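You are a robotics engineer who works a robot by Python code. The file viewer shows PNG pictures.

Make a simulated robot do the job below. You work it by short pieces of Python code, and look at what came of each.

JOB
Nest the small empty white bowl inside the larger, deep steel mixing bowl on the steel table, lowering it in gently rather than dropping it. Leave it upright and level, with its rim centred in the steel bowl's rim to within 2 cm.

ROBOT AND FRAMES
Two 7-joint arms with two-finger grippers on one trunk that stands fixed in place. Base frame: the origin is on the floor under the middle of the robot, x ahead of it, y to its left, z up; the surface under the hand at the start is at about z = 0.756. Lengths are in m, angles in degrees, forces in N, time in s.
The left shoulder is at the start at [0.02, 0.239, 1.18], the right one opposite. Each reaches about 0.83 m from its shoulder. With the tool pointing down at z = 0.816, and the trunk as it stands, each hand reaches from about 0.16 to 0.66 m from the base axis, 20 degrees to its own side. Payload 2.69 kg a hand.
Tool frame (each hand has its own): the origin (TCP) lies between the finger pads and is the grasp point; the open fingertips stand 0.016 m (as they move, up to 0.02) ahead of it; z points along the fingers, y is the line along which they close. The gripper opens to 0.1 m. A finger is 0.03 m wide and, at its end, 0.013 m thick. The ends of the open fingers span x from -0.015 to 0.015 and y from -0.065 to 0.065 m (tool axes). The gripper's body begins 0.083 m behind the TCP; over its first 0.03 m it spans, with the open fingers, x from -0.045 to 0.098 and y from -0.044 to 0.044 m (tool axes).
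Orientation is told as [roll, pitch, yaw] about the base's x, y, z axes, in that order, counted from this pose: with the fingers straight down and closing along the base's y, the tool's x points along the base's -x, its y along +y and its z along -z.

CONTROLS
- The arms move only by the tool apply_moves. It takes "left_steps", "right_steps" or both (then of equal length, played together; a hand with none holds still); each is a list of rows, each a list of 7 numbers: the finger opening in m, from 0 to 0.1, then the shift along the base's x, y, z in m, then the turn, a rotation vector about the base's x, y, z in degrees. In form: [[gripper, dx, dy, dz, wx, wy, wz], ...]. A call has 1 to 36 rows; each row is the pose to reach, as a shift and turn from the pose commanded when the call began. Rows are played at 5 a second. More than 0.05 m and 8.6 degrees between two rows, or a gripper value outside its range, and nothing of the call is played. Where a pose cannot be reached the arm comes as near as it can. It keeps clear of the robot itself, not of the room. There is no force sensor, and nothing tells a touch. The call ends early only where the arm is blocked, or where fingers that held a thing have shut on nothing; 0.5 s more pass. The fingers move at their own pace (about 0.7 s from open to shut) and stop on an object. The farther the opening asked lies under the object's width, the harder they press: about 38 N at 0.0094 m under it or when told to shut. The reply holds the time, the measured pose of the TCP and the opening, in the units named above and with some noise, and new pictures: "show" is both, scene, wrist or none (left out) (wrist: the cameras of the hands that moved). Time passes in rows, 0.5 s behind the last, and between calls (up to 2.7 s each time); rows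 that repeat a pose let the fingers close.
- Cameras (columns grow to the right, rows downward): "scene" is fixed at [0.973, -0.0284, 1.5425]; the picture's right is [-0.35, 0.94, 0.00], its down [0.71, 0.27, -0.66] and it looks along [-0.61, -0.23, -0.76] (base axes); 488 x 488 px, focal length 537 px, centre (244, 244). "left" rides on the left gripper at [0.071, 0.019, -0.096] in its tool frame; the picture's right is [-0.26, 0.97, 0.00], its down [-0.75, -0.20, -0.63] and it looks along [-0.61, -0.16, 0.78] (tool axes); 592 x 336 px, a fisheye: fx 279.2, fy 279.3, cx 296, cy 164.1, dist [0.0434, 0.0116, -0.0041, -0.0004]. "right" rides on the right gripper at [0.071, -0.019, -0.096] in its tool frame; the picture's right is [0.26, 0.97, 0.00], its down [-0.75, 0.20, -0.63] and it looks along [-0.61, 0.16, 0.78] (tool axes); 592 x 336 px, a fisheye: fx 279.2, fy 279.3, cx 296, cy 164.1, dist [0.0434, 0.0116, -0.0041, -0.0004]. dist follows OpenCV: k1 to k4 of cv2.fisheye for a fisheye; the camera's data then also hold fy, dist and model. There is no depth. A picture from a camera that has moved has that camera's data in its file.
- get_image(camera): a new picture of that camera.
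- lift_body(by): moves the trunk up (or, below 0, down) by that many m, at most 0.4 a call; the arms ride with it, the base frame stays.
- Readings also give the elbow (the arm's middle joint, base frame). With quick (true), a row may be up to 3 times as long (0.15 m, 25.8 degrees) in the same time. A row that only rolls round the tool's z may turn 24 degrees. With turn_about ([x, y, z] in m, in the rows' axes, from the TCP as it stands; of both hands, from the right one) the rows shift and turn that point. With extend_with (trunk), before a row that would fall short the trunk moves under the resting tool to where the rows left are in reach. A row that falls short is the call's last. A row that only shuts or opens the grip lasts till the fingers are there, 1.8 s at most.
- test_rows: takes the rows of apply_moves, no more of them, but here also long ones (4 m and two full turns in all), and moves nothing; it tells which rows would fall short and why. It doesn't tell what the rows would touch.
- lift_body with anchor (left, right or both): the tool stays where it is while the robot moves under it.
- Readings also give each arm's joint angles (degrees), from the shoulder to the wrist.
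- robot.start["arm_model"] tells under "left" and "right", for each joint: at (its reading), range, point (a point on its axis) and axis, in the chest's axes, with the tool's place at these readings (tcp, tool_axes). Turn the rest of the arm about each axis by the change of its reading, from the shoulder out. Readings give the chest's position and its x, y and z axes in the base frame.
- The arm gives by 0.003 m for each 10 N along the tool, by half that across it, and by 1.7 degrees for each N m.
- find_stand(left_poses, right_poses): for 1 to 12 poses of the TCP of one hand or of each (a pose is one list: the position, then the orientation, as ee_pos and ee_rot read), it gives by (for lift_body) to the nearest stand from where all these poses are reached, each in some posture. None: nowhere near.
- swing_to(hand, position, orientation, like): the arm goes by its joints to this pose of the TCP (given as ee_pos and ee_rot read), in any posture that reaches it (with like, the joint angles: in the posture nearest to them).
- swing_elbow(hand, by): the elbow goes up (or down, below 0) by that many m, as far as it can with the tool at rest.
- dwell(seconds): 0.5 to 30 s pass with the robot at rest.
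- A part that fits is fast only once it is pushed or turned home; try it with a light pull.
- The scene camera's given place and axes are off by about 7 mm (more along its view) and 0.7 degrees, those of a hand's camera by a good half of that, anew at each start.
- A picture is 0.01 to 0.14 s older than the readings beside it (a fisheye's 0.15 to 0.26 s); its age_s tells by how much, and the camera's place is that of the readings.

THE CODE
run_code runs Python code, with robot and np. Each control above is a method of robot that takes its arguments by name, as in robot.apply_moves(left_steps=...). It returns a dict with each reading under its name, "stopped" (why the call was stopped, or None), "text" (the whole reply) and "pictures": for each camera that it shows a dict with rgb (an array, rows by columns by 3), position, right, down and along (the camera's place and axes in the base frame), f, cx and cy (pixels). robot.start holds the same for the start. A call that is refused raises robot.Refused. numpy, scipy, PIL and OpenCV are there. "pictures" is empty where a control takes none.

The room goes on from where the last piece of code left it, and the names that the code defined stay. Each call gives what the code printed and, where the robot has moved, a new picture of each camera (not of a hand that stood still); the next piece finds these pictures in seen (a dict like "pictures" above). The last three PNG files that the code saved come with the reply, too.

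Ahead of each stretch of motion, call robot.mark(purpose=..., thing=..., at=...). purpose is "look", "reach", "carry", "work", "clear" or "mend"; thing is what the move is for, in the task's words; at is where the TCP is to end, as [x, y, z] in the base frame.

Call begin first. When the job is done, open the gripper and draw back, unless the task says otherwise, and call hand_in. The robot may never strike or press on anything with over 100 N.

Request:
begin()

```text
The code runs in /workdir/runs/start0.
clock: 0.0
left_ee_pos: [0.4269, -0.0604, 1.0997]
left_ee_rot: [0.1, 0.1, 0.1]
left_grip_width: 0.0998
left_joint angles: [115.7, 2.6, 81.6, 82.7, 115.5, 86.6, -102.5]
left_elbow: [0.3162, 0.2236, 1.3156]
right_ee_pos: [0.3618, -0.4887, 1.1358]
right_ee_rot: [0.2, 0.1, 0.0]
right_grip_width: 0.1002
right_joint angles: [169.7, 19.4, -29.8, 101.6, -12.3, -59.4, -27.2]
right_elbow: [0.0995, -0.3625, 1.4694]
trunk travel left (down, up): [-0.407, 0.283]
chest position: [0.02, 0.0003, 1.1797]
chest axes: [[0.9999, 0.0001, -0.0173], [-0.0001, 1.0, 0.0001], [0.0173, -0.0001, 0.9999]]
at 0 s; pictures: scene, right, left
```

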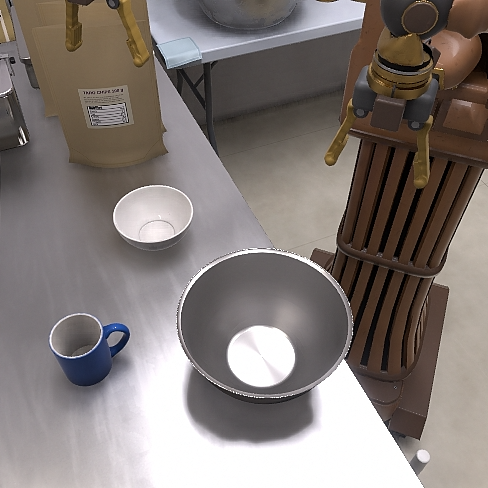

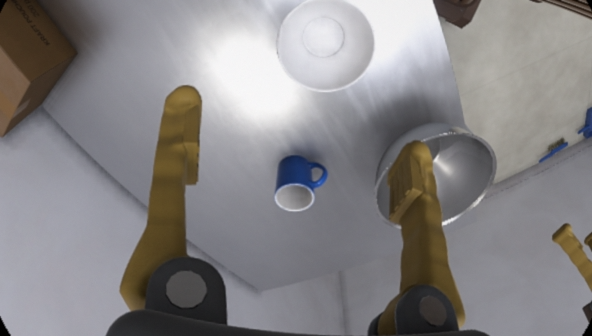

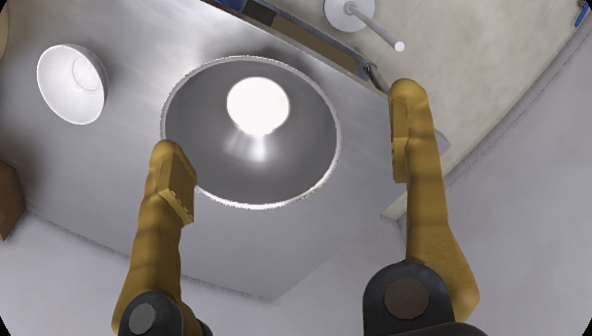

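```python
from PIL import Image
import cv2
S=robot.start
print(S.keys())
for k,p in S['pictures'].items():
    print(k,{a:b for a,b in p.items() if a!='rgb'})
    im=Image.fromarray(p['rgb']); s=2 if k=='scene' else 2
    im.resize((im.width*s,im.height*s),Image.LANCZOS).save(k+'.png')
print(S['arm_model'])
```

```text
dict_keys(['stopped', 'text', 'clock', 'left_ee_pos', 'left_ee_rot', 'left_grip_width', 'left_joint angles', 'left_elbow', 'right_ee_pos', 'right_ee_rot', 'right_grip_width', 'right_joint angles', 'right_elbow', 'trunk travel left (down, up)', 'chest position', 'chest axes', 'pictures', 'arm_model'])
scene {'position': array([ 0.973 , -0.0284,  1.5425]), 'right': array([-0.352,  0.936,  0.   ]), 'down': array([ 0.7067,  0.2658, -0.6557]), 'along': array([-0.6137, -0.2308, -0.7551]), 'f': 536.8, 'cx': 244.0, 'cy': 244.0, 'age_s': 0.056}
right {'position': array([ 0.2911, -0.5078,  1.2307]), 'right': array([-0.2579,  0.9662,  0.002 ]), 'down': array([0.7505, 0.199 , 0.6303]), 'along': array([ 0.6085,  0.1641, -0.7764]), 'f': 279.2, 'cx': 296.0, 'cy': 164.1, 'fy': 279.3, 'dist': array([ 0.0434,  0.0116, -0.0041, -0.0004]), 'model': 'fisheye', 'age_s': 0.178}
left {'position': array([ 0.3553, -0.0421,  1.1958]), 'right': array([0.2565, 0.9665, 0.0019]), 'down': array([ 0.7518, -0.2008,  0.6281]), 'along': array([ 0.6075, -0.1597, -0.7781]), 'f': 279.2, 'cx': 296.0, 'cy': 164.1, 'fy': 279.3, 'dist': array([ 0.0434,  0.0116, -0.0041, -0.0004]), 'model': 'fisheye', 'age_s': 0.229}
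{'left': {'at': [115.69, 2.6, 81.55, 82.68, 115.47, 86.64, -102.51], 'range': [[-66.0, 170.0], [-23.0, 147.0], [-147.0, 147.0], [2.0, 144.0], [-164.0, 164.0], [-115.0, 115.0], [-172.0, 172.0]], 'point': [[-0.0004, 0.1699, 0.0004], [-0.0004, 0.2389, 0.0004], [0.086, 0.2433, 0.0438], [0.2905, 0.2243, 0.1417], [0.3372, 0.1366, 0.1503], [0.3815, -0.0606, 0.1396], [0.3834, -0.0605, 0.0846]], 'axis': [[0.0, -1.0, 0.0001], [-0.449, 0.0001, 0.8935], [-0.8926, -0.0455, -0.4485], [0.4382, 0.1467, -0.8868], [-0.219, 0.9743, 0.0529], [0.9755, 0.2175, 0.033], [-0.0334, -0.0017, 0.9994]], 'slides': [False, False, False, False, False, False, False], 'tcp': [0.3884, -0.0602, -0.0653], 'tool_axes': [[-0.9994, -0.0009, -0.0334], [-0.0009, 1.0, 0.0017], [0.0334, 0.0017, -0.9994]]}, 'right': {'at': [169.74, 19.39, -29.75, 101.58, -12.33, -59.42, -27.16], 'range': [[-66.0, 170.0], [-23.0, 147.0], [-147.0, 147.0], [2.0, 144.0], [-164.0, 164.0], [-115.0, 115.0], [-172.0, 172.0]], 'point': [[-0.0004, -0.1697, 0.0004], [-0.0004, -0.2387, 0.0004], [0.0143, -0.2708, 0.0905], [0.0732, -0.3596, 0.2916], [0.157, -0.4093, 0.2708], [0.3155, -0.4887, 0.1731], [0.3174, -0.4885, 0.1181]], 'axis': [[0.0, -1.0, 0.0001], [0.987, 0.0, -0.161], [0.1519, -0.332, 0.931], [0.5362, 0.8189, 0.2045], [0.7829, -0.392, -0.4831], [-0.4565, -0.8895, -0.018], [0.0344, 0.0026, -0.9994]], 'slides': [False, False, False, False, False, False, False], 'tcp': [0.3225, -0.4881, -0.0318], 'tool_axes': [[-0.9994, 0.0005, -0.0344], [0.0004, 1.0, 0.0026], [0.0344, 0.0026, -0.9994]]}}
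at 0 s; pictures: scene.png, right.png, left.png
```

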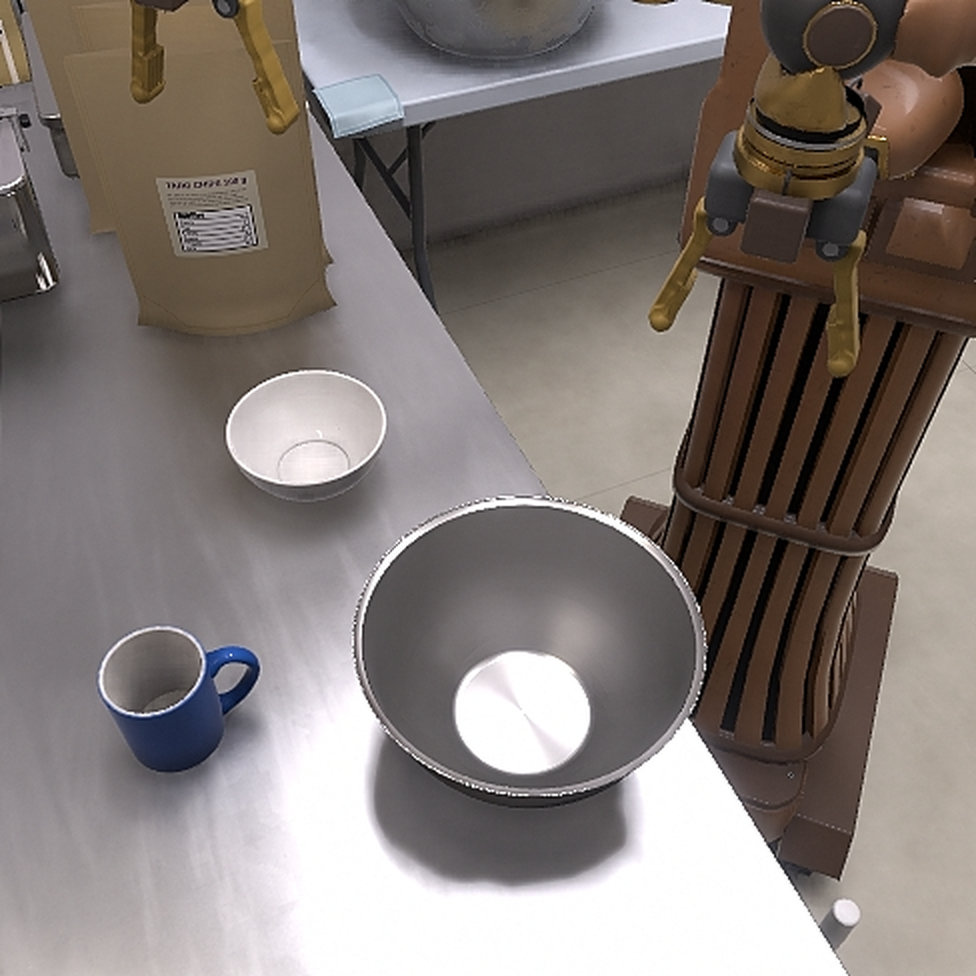

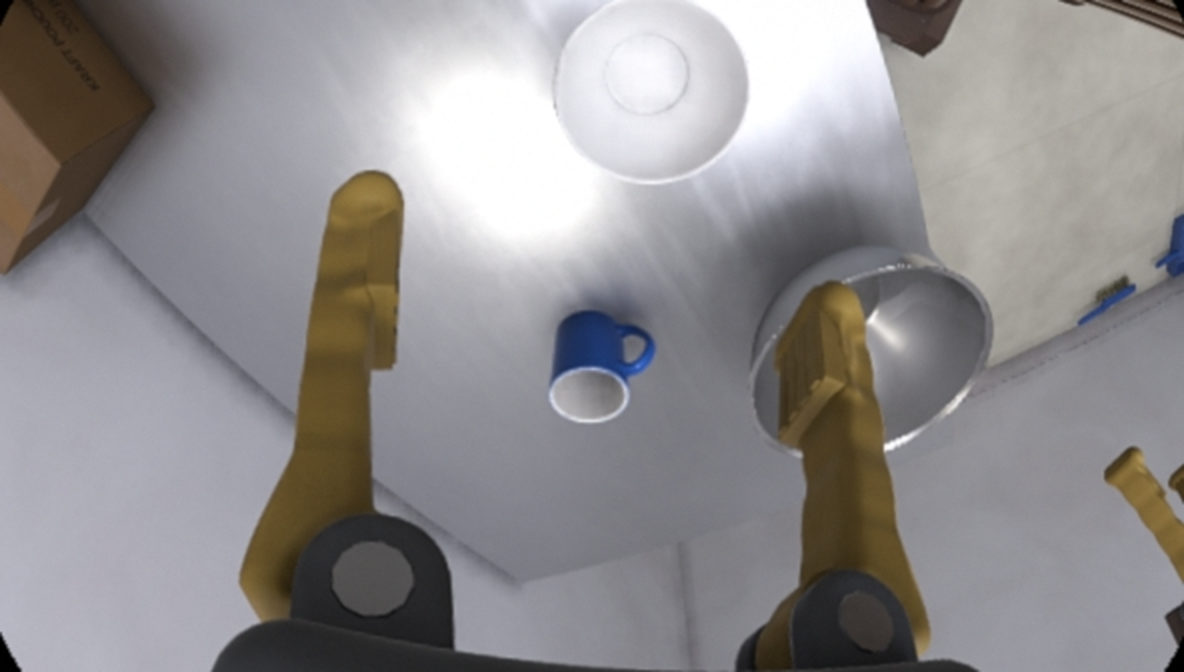

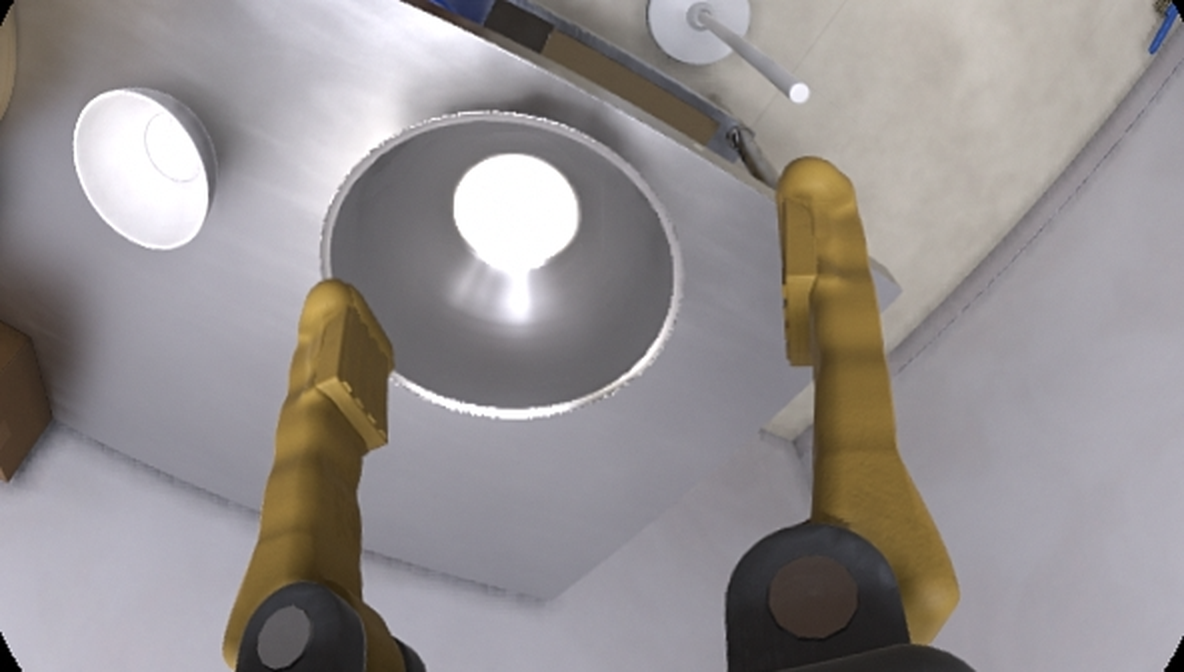

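```python
from scipy.optimize import least_squares
def proj(p,X):
    X=np.atleast_2d(X)-p['position']
    c=np.stack([X@p['right'],X@p['down'],X@p['along']],1)
    if p.get('model')=='fisheye':
        r=np.hypot(c[:,0],c[:,1]); th=np.arctan2(r,c[:,2]); k=p['dist']
        td=th*(1+k[0]*th**2+k[1]*th**4+k[2]*th**6+k[3]*th**8)
        return np.stack([p['cx']+p['f']*td*c[:,0]/r,p['cy']+p['fy']*td*c[:,1]/r],1)
    return np.stack([p['cx']+p['f']*c[:,0]/c[:,2],p['cy']+p['f']*c[:,1]/c[:,2]],1)
def ray(p,uv):
    uv=np.atleast_2d(np.array(uv,float))
    x=(uv[:,0]-p['cx'])/p['f']; y=(uv[:,1]-p['cy'])/p.get('fy',p['f'])
    if p.get('model')=='fisheye':
        td=np.hypot(x,y); th=td.copy(); k=p['dist']
        for i in range(30): th=td/(1+k[0]*th**2+k[1]*th**4+k[2]*th**6+k[3]*th**8)
        c=np.stack([np.sin(th)*x/td,np.sin(th)*y/td,np.cos(th)],1)
    else: c=np.stack([x,y,np.ones_like(x)],1)
    d=c@np.array([p['right'],p['down'],p['along']])
    return d/np.linalg.norm(d,axis=1)[:,None]
def onz(p,uv,z):
    d=ray(p,uv); t=(z-p['position'][2])/d[:,2]
    return p['position']+d*t[:,None]
def fitc(obs,x0):
    def res(x):
        o=[]
        for p,uv in obs:
            P=onz(p,uv,x[2]); o.append(np.hypot(P[:,0]-x[0],P[:,1]-x[1])-x[3])
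        return np.concatenate(o)
    r=least_squares(res,x0); return r.x, np.round(r.fun*1000,1)
P=S['pictures']
h=lambda l:np.array(l,float)/2-0.25
W=[(P['scene'],h([(226,435),(387,420),(310,369),(300,487),(250,388),(365,385),(250,473),(365,464)])),
   (P['right'],h([(554,90),(749,85),(655,184),(590,160),(720,152),(725,22),(580,24)])),
   (P['left'],h([(74,150),(125,88),(165,249),(209,195),(100,213),(180,120)]))]
B=[(P['scene'],h([(353,635),(707,650),(525,494),(530,797),(410,535),(660,548),(400,742),(655,752)])),
   (P['right'],h([(993,330),(750,390),(920,262),(950,410),(780,447)])),
   (P['left'],h([(320,255),(683,270),(490,110),(515,419),(600,143),(380,148),(640,372),(420,395)]))]
print(fitc(W,[.36,-.42,.82,.07]))
print(fitc(B,[.45,-.15,.88,.13]))
for o in (W,B):
    for i,j in((0,1),(0,2),(1,2)): print(i,j,fitc([o[i],o[j]],[.4,-.3,.85,.1])[0])
def crop(p,box,s,name):
    im=Image.fromarray(p['rgb']).crop(box); im.resize((im.width*s,im.height*s),Image.BICUBIC).save(name)
crop(P['scene'],(100,170,210,265),8,'a.png')
crop(P['left'],(20,30,130,135),8,'b.png')
crop(P['right'],(265,0,385,105),8,'c.png')
```

```text
(array([ 0.3819479 , -0.43571002,  0.8316928 ,  0.07343769]), array([-4.5,  5.7,  0.8,  4.6, -1.1,  2.1, -1.1,  7. , -0.6, -5.3, -0.2,
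       -2.1, -5.2, -3.3, -0.8,  3.2, -0.8,  2.2, -2. ,  3.6, -2.1]))
(array([ 0.55268204, -0.15837243,  0.88084733,  0.12797966]), array([-2.6,  4.8,  1.5,  3.5, -4.3,  2.3, -1.9,  3.3, -2.2, -1.7,  0.4,
       -3.1, -3.5,  5. , -3.3, -0.1,  3.8, -2.5, -0.8, -2.4,  3.9]))
0 1 [ 0.38058439 -0.43505862  0.82830982  0.07368578]
0 2 [ 0.38409112 -0.43081421  0.83628262  0.07399846]
1 2 [ 0.38206363 -0.43799619  0.83244018  0.07232771]
0 1 [ 0.55167435 -0.15572187  0.87793189  0.12837753]
0 2 [ 0.55305896 -0.15769322  0.88247465  0.12818079]
1 2 [ 0.55083453 -0.16156954  0.88335352  0.12662345]
at 0 s; pictures: a.png, b.png, c.png
```

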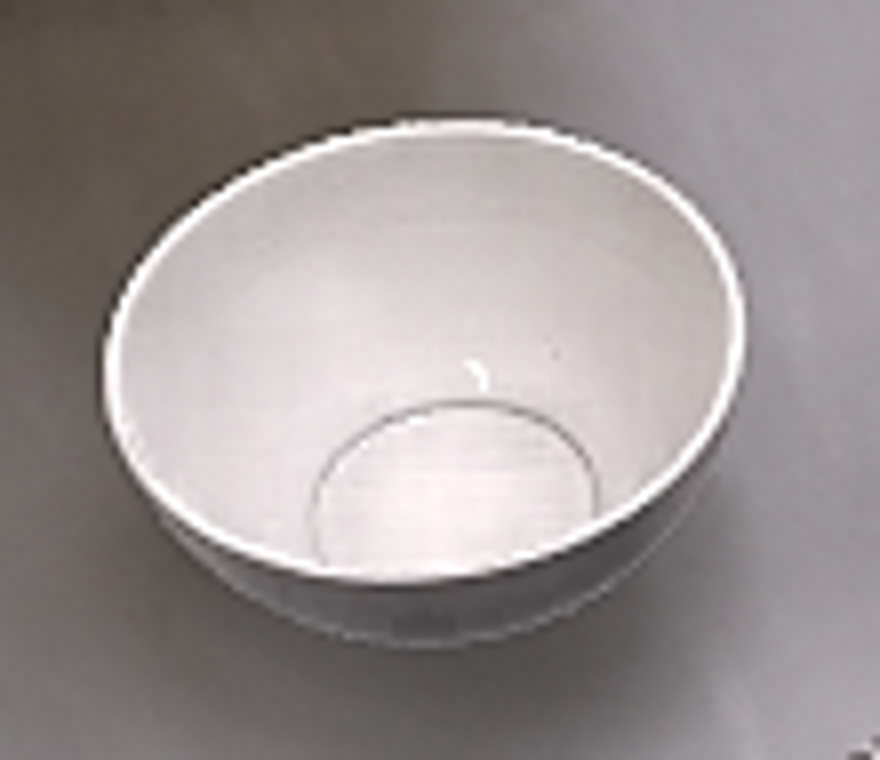

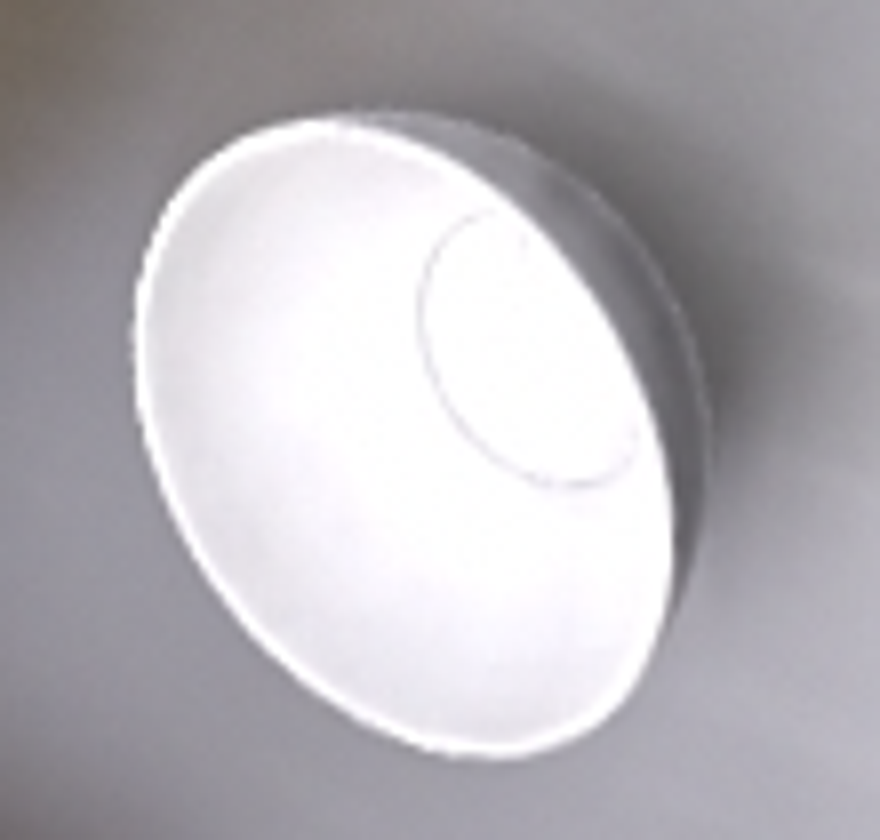

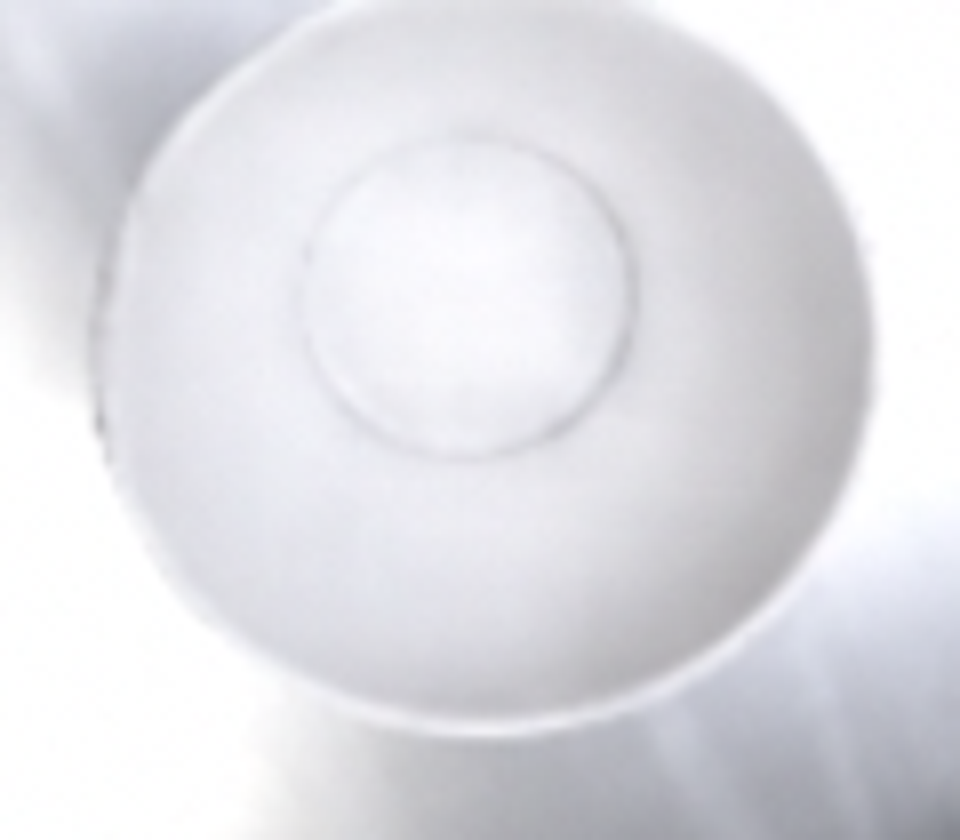

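```python
from scipy.spatial.transform import Rotation as Rot
cc=lambda l,o,s: (np.array(l,float)+0.5)/s+np.array(o)
Wr=[('scene',cc([(104,370),(745,325),(450,119),(390,585),(200,208),(300,147),(600,150),(700,228),(150,483),(260,558),(560,550),(680,460)],(100,170),8)),
    ('left',cc([(135,340),(325,117),(490,759),(675,550),(180,193),(240,139),(440,153),(550,250),(640,395),(630,695),(380,725),(260,620),(175,490)],(20,30),8)),
    ('right',cc([(97,350),(875,350),(490,738),(160,165),(260,50),(740,55),(830,180),(820,560),(680,685),(300,692),(165,558)],(265,0),8))]
Wf=[('scene',cc([(312,520),(480,401),(598,500),(370,435),(560,428)],(100,170),8)),
    ('left',cc([(420,320),(440,245),(490,212),(460,420),(570,487),(620,475)],(20,30),8)),
    ('right',cc([(300,300),(634,295),(470,136),(470,460),(350,410),(585,410),(585,180),(350,182)],(265,0),8))]
crop(P['scene'],(165,235,365,415),5,'a.png')
crop(P['left'],(150,45,355,220),5,'b.png')
crop(P['right'],(365,112,510,240),7,'c.png')
for o in (Wr,Wf): print(fitc([(P[k],u) for k,u in o],[.38,-.43,.8,.05]))
```

```text
(array([ 0.3837023 , -0.43448747,  0.83297686,  0.07233784]), array([-4.1,  6.4,  0.7,  4.4, -4.7, -1.6,  1.6,  2.5, -3.2,  0.3,  6.2,
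        5. ,  4.3,  0.3,  2.9, -1.7,  2. ,  1. , -1.8, -4.1, -3.6,  0.1,
        2.5,  0. ,  1.7,  0.6, -4.8, -0.8, -0.2,  0.8, -1.2, -4.4, -2.8,
       -2.4, -0.4, -1.7]))
(array([ 0.38303331, -0.43454131,  0.77639144,  0.0343273 ]), array([-4.7, -1.4,  4.9, -6.8,  1.8,  3.7,  1.4, -1.3,  3.5,  2.1,  0.7,
        1.3, -2.5, -0.1, -0.6, -0.1, -2.2, -1.3,  1.3]))
at 0 s; pictures: a.png, b.png, c.png
```

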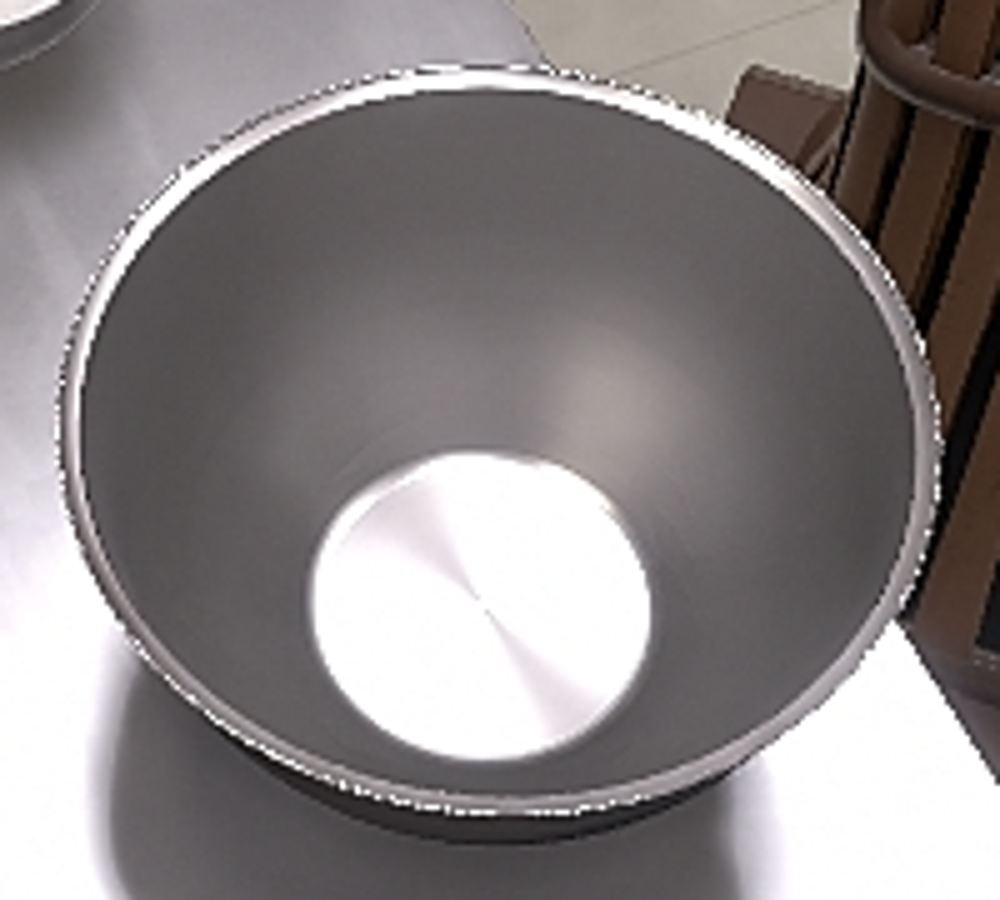

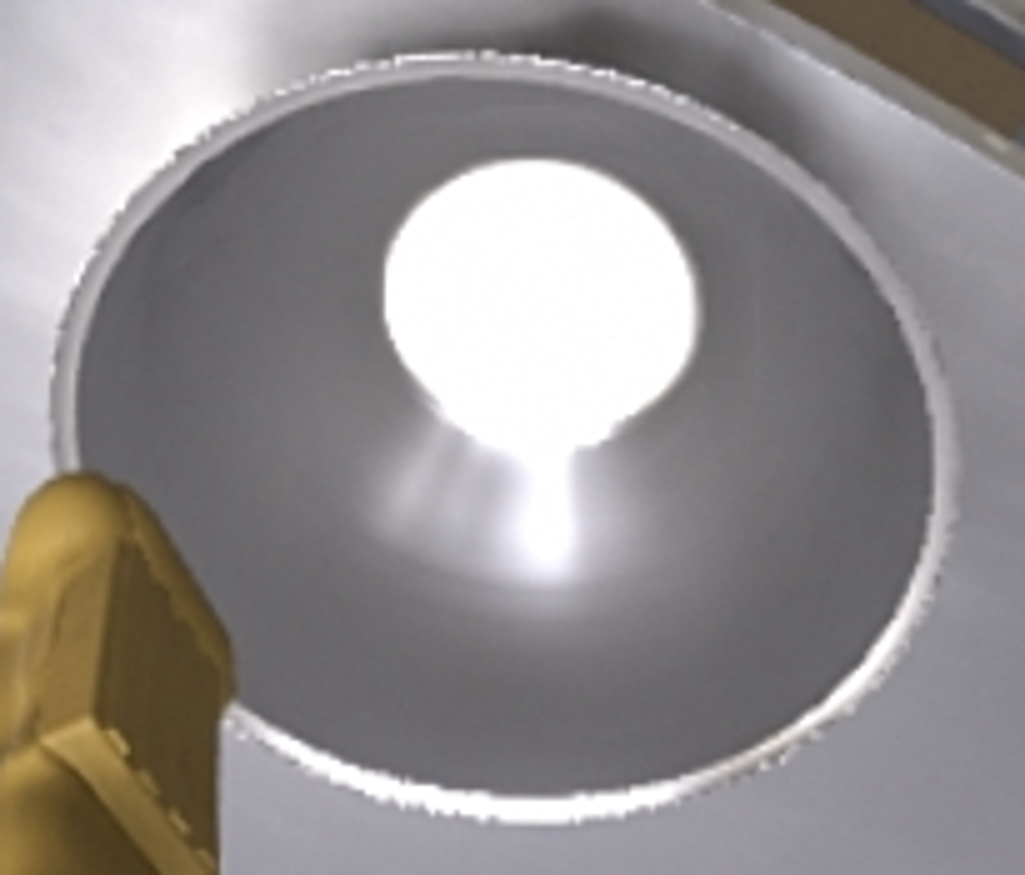

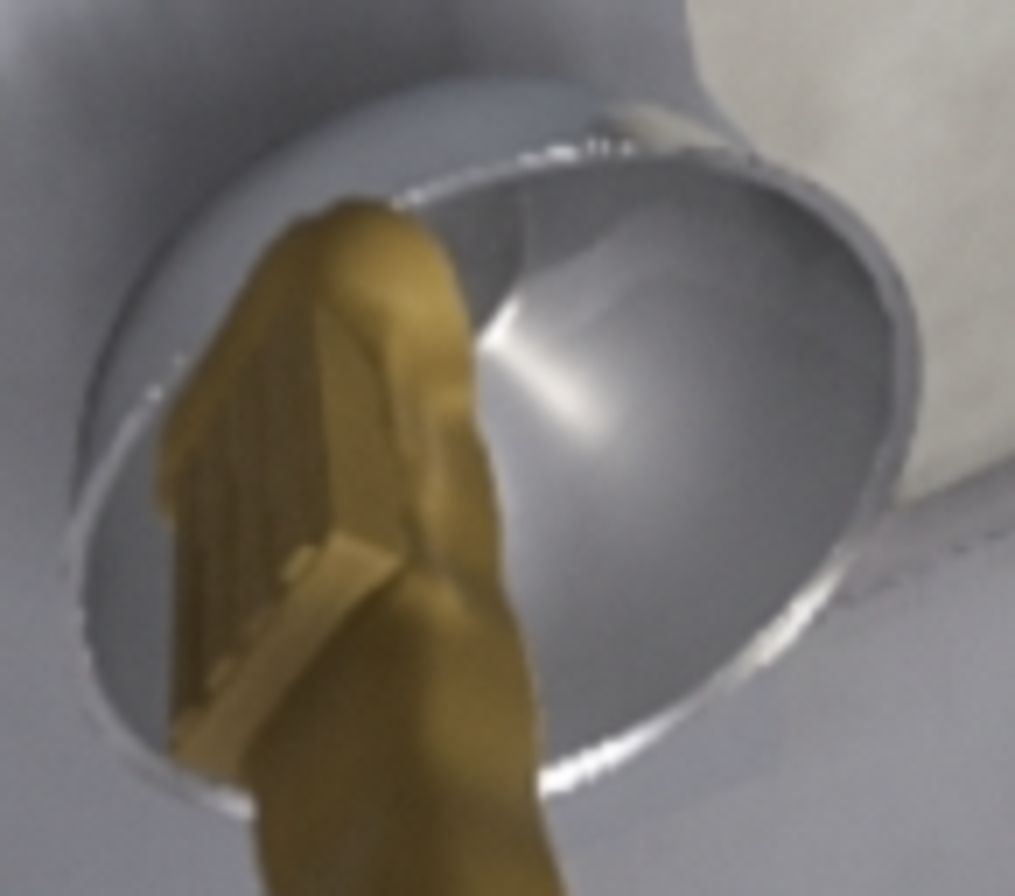

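```python
Br=[('scene',cc([(57,420),(942,460),(490,63),(500,815),(185,165),(320,92),(95,275),(700,112),(830,195),(915,335),(900,615),(780,740),(650,795),(330,783),(190,700),(95,585)],(165,235),5)),
    ('left',cc([(52,400),(958,470),(470,53),(550,825),(85,260),(185,150),(320,77),(650,83),(790,163),(910,300),(915,640),(790,758),(680,805),(380,797),(260,738)],(150,45),5)),
    ('right',cc([(922,370),(860,222),(760,158),(68,560),(100,730),(220,812),(600,785),(780,660),(890,510)],(365,112),7))]
Bf=[('scene',cc([(310,600),(652,608),(478,451),(485,761),(360,495),(600,495),(600,718),(360,715)],(165,235),5)),
    ('left',cc([(384,295),(698,310),(535,158),(430,195),(650,205),(660,392),(415,375)],(150,45),5))]
def corr(p,e):
    q=dict(p); R=Rot.from_rotvec(e[3:]).as_matrix()
    q['position']=p['position']+e[:3]
    for k in('right','down','along'): q[k]=R@p[k]
    return q
names=['scene','left','right']
def cres(p,uv,c):
    Q=onz(p,uv,c[2]); d=Q[:,:2]-c[:2]; n=np.linalg.norm(d,axis=1)
    N=np.c_[c[:2]+d/n[:,None]*c[3],np.full(len(n),c[2])]
    t=np.c_[-d[:,1],d[:,0],0*n]/n[:,None]
    a=proj(p,N); b=proj(p,N+t*1e-4)-a; b/=np.linalg.norm(b,axis=1)[:,None]
    e=uv-a
    return e[:,0]*b[:,1]-e[:,1]*b[:,0]
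def res(x):
    C={k:corr(P[k],x[12+6*i:18+6*i]) for i,k in enumerate(names)}
    cs=[x[0:4],np.r_[x[:2],x[4:6]],x[6:10],np.r_[x[6:8],x[10:12]]]
    o=[]
    for ob,c in zip((Wr,Wf,Br,Bf),cs):
        for k,uv in ob: o.append(cres(C[k],uv,c)/0.6)
    sg=np.r_[[.005]*3,[np.radians(.45)]*3]
    o+= [x[12:18]/sg,x[18:24]/sg/.6,x[24:30]/sg/.6]
    return np.concatenate(o)
x0=np.r_[.383,-.435,.83,.072,.77,.034,.552,-.159,.88,.128,.76,.055,np.zeros(18)]
r=least_squares(res,x0,x_scale=.01)
sd=np.sqrt(np.diag(np.linalg.inv(r.jac.T@r.jac)))
np.set_printoptions(precision=4,suppress=True,linewidth=150)
print(r.x[:12]);print(sd[:12]);print(r.x[12:].reshape(3,6));print(np.std(r.fun))
X=r.x; C={k:corr(P[k],X[12+6*i:18+6*i]) for i,k in enumerate(names)}
# silhouette rays of the white bowl: radial distance at each height
def env(p,uv,c,zs):
    return np.array([np.min(np.linalg.norm(onz(p,uv,z)[:,:2]-c,axis=1)) for z in zs])
zs=np.arange(.755,.836,.005)
e1=env(C['scene'],cc([(170,525),(220,573),(280,612),(350,638),(430,647),(520,632),(590,595),(650,540),(700,470)],(100,170),8),X[:2],zs)
e2=env(C['left'],cc([(400,111),(470,124),(540,157),(600,205),(660,280),(698,360),(712,440),(705,530),(685,600)],(20,30),8),X[:2],zs)
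print(np.c_[zs,e1,e2])
zs=np.arange(.755,.886,.01)
e1=env(C['scene'],cc([(250,760),(330,808),(420,836),(500,845),(580,838),(660,812),(730,777)],(165,235),5),X[6:8],zs)
e2=env(C['right'],cc([(75,480),(95,370),(150,265),(230,180),(330,112),(420,82),(500,75),(600,88),(700,120)],(365,112),7),X[6:8],zs)
print(np.c_[zs,e1,e2])
print('mug',onz(C['scene'],[(88,375)],.756),onz(C['scene'],[(76,335)],.85),onz(C['right'],[(295,197)],.85))
print('bag',onz(C['scene'],[(69,162),(168,152),(115,168)],.756))
```

```text
[ 0.3856 -0.438   0.8236  0.0732  0.7657  0.0348  0.5557 -0.158   0.8808  0.1284  0.761   0.0555]
[0.0023 0.0025 0.0036 0.0005 0.0041 0.0004 0.0023 0.0022 0.0033 0.0008 0.0041 0.0004]
[[-0.0032 -0.0041  0.0006  0.0095 -0.0034  0.0157]
 [ 0.0016  0.0025 -0.0033  0.0049 -0.0049 -0.0039]
 [-0.0005 -0.001   0.0031 -0.0062  0.0006  0.0008]]
0.9104937121731533
[[0.755  0.0355 0.0325]
 [0.76   0.0396 0.0367]
 [0.765  0.0437 0.0409]
 [0.77   0.0479 0.0451]
 [0.775  0.0515 0.0492]
 [0.78   0.0552 0.0534]
 [0.785  0.0581 0.0573]
 [0.79   0.0609 0.0613]
 [0.795  0.0639 0.0649]
 [0.8    0.0661 0.0678]
 [0.805  0.0682 0.0697]
 [0.81   0.0705 0.0718]
 [0.815  0.0728 0.0736]
 [0.82   0.0749 0.0757]
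 [0.825  0.0772 0.078 ]
 [0.83   0.0797 0.0805]
 [0.835  0.0824 0.0832]]
[[0.755  0.0806 0.0641]
 [0.765  0.0849 0.0714]
 [0.775  0.0893 0.0788]
 [0.785  0.0937 0.0863]
 [0.795  0.0982 0.0939]
 [0.805  0.1026 0.1015]
 [0.815  0.107  0.1069]
 [0.825  0.1114 0.1116]
 [0.835  0.1153 0.1153]
 [0.845  0.1188 0.1182]
 [0.855  0.1223 0.1219]
 [0.865  0.1257 0.1262]
 [0.875  0.1292 0.1311]
 [0.885  0.1328 0.1366]]
mug [[ 0.6885 -0.404   0.756 ]] [[ 0.6731 -0.4111  0.85  ]] [[ 0.6712 -0.4104  0.85  ]]
bag [[ 0.2621 -0.7213  0.756 ]
 [ 0.1494 -0.5339  0.756 ]
 [ 0.2415 -0.617   0.756 ]]
at 0 s; pictures: none, as the robot has not moved
```

```python
crop(P['scene'],(310,20,470,200),6,'a.png')
def onplane(p,uv,p0,n):
    d=ray(p,uv); t=((np.array(p0)-p['position'])@n)/(d@n); return p['position']+d*t[:,None]
L=np.array(S['left_ee_pos'])
pts=h([(720,226),(830,249),(660,330),(843,376),(694,212),(866,238),(688,255),(857,280)])
for dx in (0,.015,.025): print(dx,'\n',onplane(C['scene'],pts,L+[dx,0,0],np.array([1.,0,0]))-L)
def Rof(rpy): return Rot.from_euler('xyz',rpy,degrees=True)
R0=np.diag([-1.,1,-1])
print(Rof([14,0,0]).as_matrix()@R0)
p0=np.array(S['right_ee_pos'])
rows=[[.04,*(np.array(q)-p0),14,0,0] for q in [(.3856,-.525,.88),(.3856,-.508,.818),(.3856,-.508,.97),(.5557,-.228,.98),(.5557,-.228,.82),(.5557,-.26,.98)]]
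print(robot.test_rows(right_steps=rows)['text'])
```

```text
0 
 [[ 0.     -0.0364  0.065 ]
 [ 0.      0.0277  0.0665]
 [ 0.     -0.0612 -0.0234]
 [ 0.      0.0579 -0.0226]
 [ 0.     -0.053   0.0704]
 [ 0.      0.0447  0.0789]
 [ 0.     -0.0519  0.0396]
 [ 0.      0.0474  0.0501]]
0.015 
 [[ 0.015  -0.0346  0.0754]
 [ 0.015   0.0277  0.0769]
 [ 0.015  -0.0587 -0.0105]
 [ 0.015   0.0571 -0.0097]
 [ 0.015  -0.0507  0.0807]
 [ 0.015   0.0443  0.0889]
 [ 0.015  -0.0497  0.0508]
 [ 0.015   0.0468  0.061 ]]
0.025 
 [[ 0.025  -0.0335  0.0824]
 [ 0.025   0.0277  0.0839]
 [ 0.025  -0.0571 -0.0019]
 [ 0.025   0.0565 -0.0011]
 [ 0.025  -0.0492  0.0875]
 [ 0.025   0.044   0.0956]
 [ 0.025  -0.0482  0.0582]
 [ 0.025   0.0465  0.0682]]
[[-1.      0.      0.    ]
 [ 0.      0.9703  0.2419]
 [ 0.      0.2419 -0.9703]]
every row is in reach
at 0 s; pictures: scene, a.png
```

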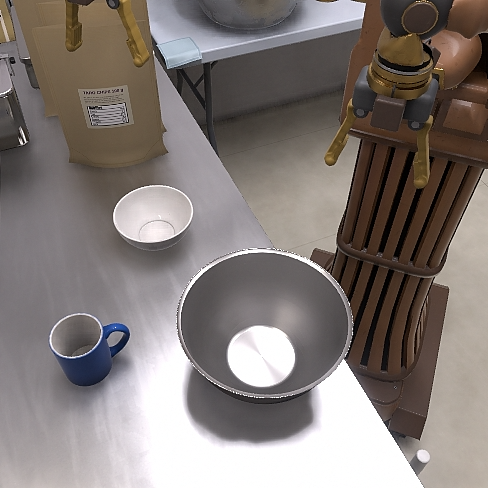

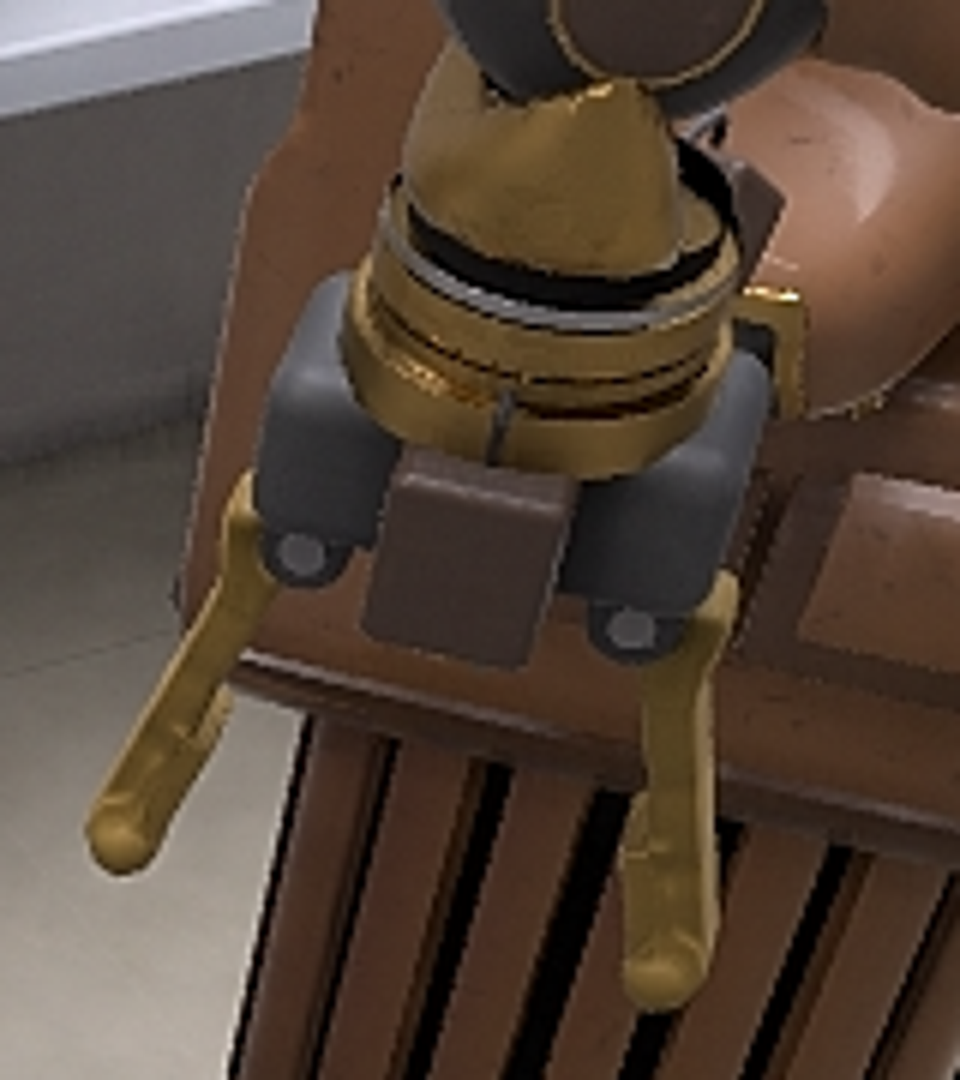

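```python
Tc={'position':np.array([.071,-.019,-.096]),'right':np.array([.258,.966,0]),'down':np.array([-.751,.2,-.629]),'along':np.array([-.608,.162,.777]),'f':279.2,'fy':279.3,'cx':296.,'cy':164.1,'dist':P['right']['dist'],'model':'fisheye'}
def sym(a,b):
    f=lambda x: np.r_[proj(Tc,x*[1,-1,1])[0]-a,proj(Tc,x)[0]-b]
    r=least_squares(f,[0,.05,0]); return r.x,np.round(r.fun,1)
for n,a,b in [('pad rear near',(393,285),(826,376)),('pad rear far',(395,365),(780,437)),('pad rear near back',(372,287),(845,382)),('tip',(370,171),(833,282)),('pivot',(372,578),(865,621)),('knuckle',(240,580),(930,640)),('pad front',(398,207),(820,310))]:
    print(n,*sym(h([a])[0],h([b])[0]))
crop(P['right'],(100,70,260,336),4,'a.png');crop(P['right'],(350,120,490,336),4,'b.png');crop(P['scene'],(50,0,170,80),8,'c.png')
```

```text
pad rear near [ 0.0204  0.0358 -0.0309] [-0.   0.2  0.1 -0.3]
pad rear far [ 0.0047  0.0348 -0.0315] [-0.1  0.3  0.1 -0.4]
pad rear near back [ 0.0214  0.0382 -0.0332] [ 0.1 -0.6 -0.1  0.7]
tip [0.0202 0.0513 0.0041] [-0.   0.2  0.1 -0.3]
pivot [ 0.0211  0.0264 -0.0749] [-0.   0.1 -0.  -0.1]
knuckle [ 0.0178  0.0395 -0.0768] [ 0.2 -0.6  0.1  0.8]
pad front [ 0.022   0.0408 -0.0117] [-0.3  1.3  0.4 -1.4]
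at 0 s; pictures: a.png, b.png, c.png
```

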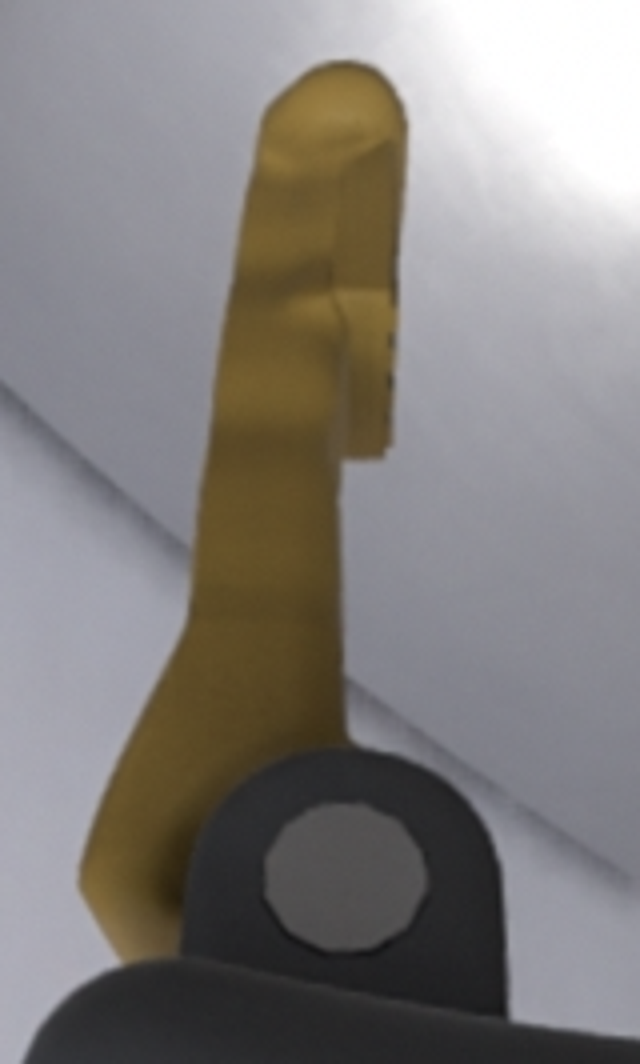

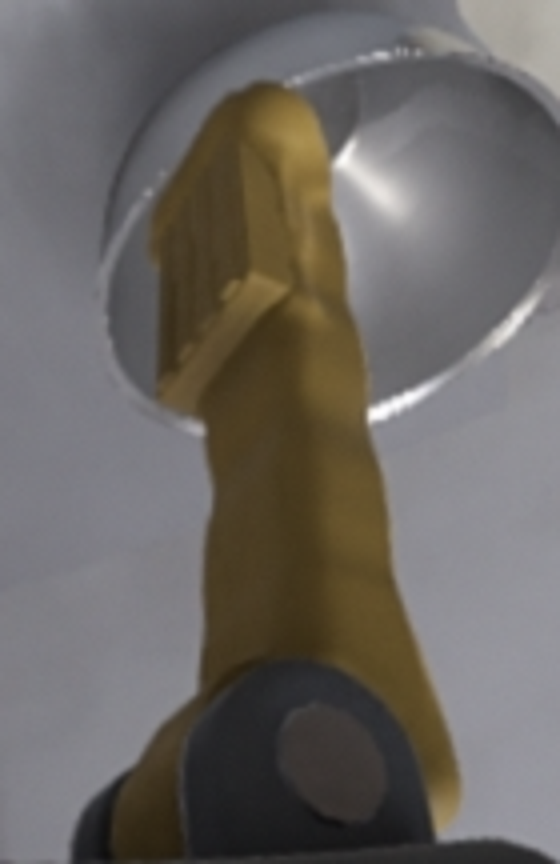

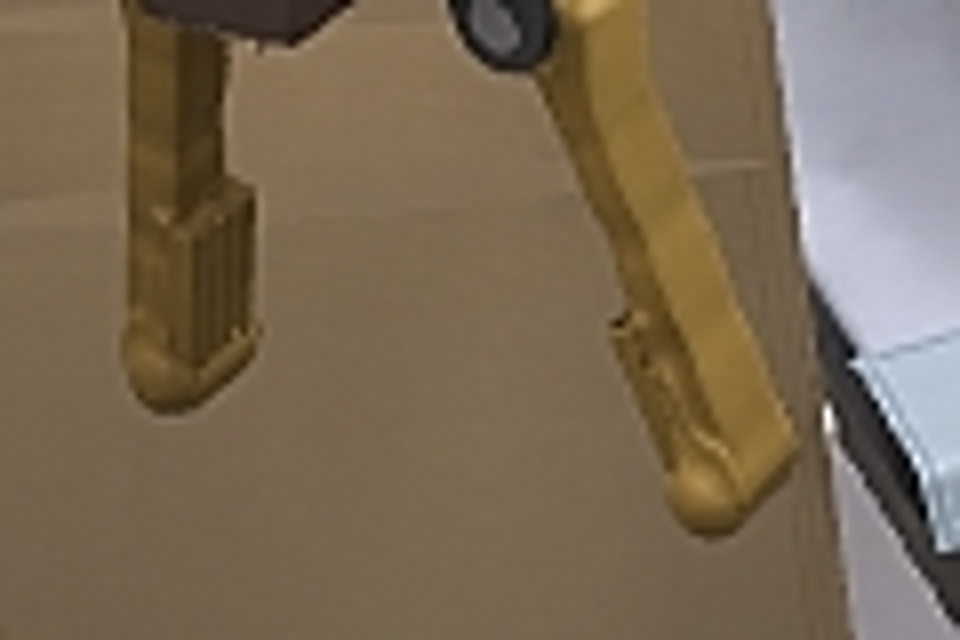

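```python
from scipy.interpolate import CubicSpline, PchipInterpolator
cmd={'p':np.array(S['right_ee_pos'],float),'R':Rof(S['right_ee_rot']),'g':0.1}
def ease(t): return 0.5-0.5*np.cos(np.pi*t)
def play(poses,show='none',test=False):
    rows=[[float(g),*map(float,np.array(p)-cmd['p']),*map(float,(R*cmd['R'].inv()).as_rotvec(degrees=True))] for g,p,R in poses]
    if test: return robot.test_rows(right_steps=rows)['text']
    o=robot.apply_moves(right_steps=rows) if show=='none' else robot.apply_moves(right_steps=rows,show=show)
    cmd['g'],cmd['p'],cmd['R']=poses[-1][0],np.array(poses[-1][1],float),poses[-1][2]
    print(o['text']); return o
def line(p,rpy,g,n,fr=None):
    g0,p0,Ra=fr or (cmd['g'],cmd['p'],cmd['R']); w=(Rof(rpy)*Ra.inv()).as_rotvec()
    return [(g0+(g-g0)*s,np.array(p0)+(np.array(p)-p0)*s,Rot.from_rotvec(w*s)*Ra) for s in ease(np.arange(1,n+1)/n)]
robot.mark(purpose='reach',thing='small white bowl',at=[.3856,-.508,.818])
o=play(line([.3856,-.518,.868],[12,0,0],.03,12))
```

```text
clock: 3.9
left_ee_pos: [0.4262, -0.0595, 1.0991]
left_ee_rot: [0.1, 0.1, 0.0]
left_grip_width: 0.0998
left_joint angles: [115.7, 2.8, 81.5, 83.0, 115.5, 86.6, -102.4]
left_elbow: [0.3129, 0.2225, 1.3143]
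right_ee_pos: [0.383, -0.5165, 0.8689]
right_ee_rot: [12.1, -0.1, -0.2]
right_grip_width: 0.0309
right_joint angles: [133.8, 46.8, -16.2, 89.6, -11.6, -38.7, -35.9]
right_elbow: [0.1942, -0.4778, 1.306]
right joints allow a turn about the tool's z of: [260.0, -170.0]
trunk travel left (down, up): [-0.407, 0.283]
chest position: [0.02, 0.0003, 1.1797]
chest axes: [[0.9999, 0.0001, -0.0173], [-0.0001, 1.0, 0.0001], [0.0173, -0.0001, 0.9999]]
at 4 s; pictures: scene, right
```

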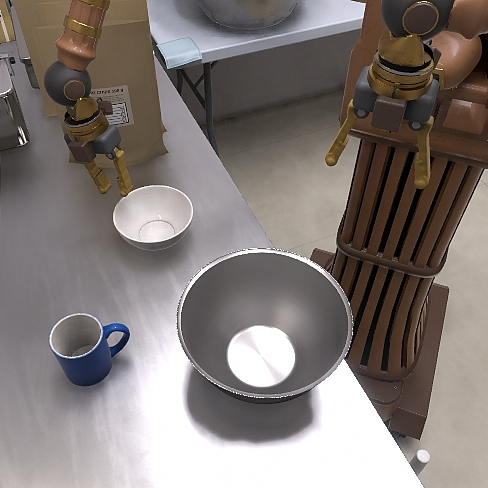

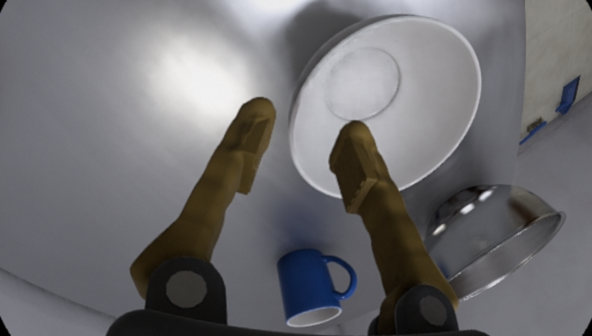

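```python
P1=dict(seen); o1=o
P1['left']=robot.get_image(camera='left')['pictures']['left']
def circ(c,n=200):
    a=np.linspace(0,2*np.pi,n); return np.c_[c[0]+c[3]*np.cos(a),c[1]+c[3]*np.sin(a),np.full(n,c[2])]
def over(p,box,s,name,curves=(),gam=1):
    im=Image.fromarray((255*(p['rgb']/255.)**gam).astype(np.uint8)).crop(box); a=np.array(im.resize((im.width*s,im.height*s),Image.BICUBIC))
    for cu in curves:
        for u in (proj(p,cu)-box[:2])*s-.5: cv2.circle(a,(int(round(u[0])),int(round(u[1]))),1,(255,0,0),-1)
    Image.fromarray(a).save(name)
over(P1['right'],(200,0,500,230),4,'a.png',[circ(X[:4],60),circ(np.r_[X[:2],X[4:6]],30)],.7)
over(P1['scene'],(50,110,200,260),7,'b.png',[],.7)
over(P1['left'],(0,0,140,170),6,'c.png',[],.8)
```

```text
at 4 s; pictures: a.png, b.png, c.png
```

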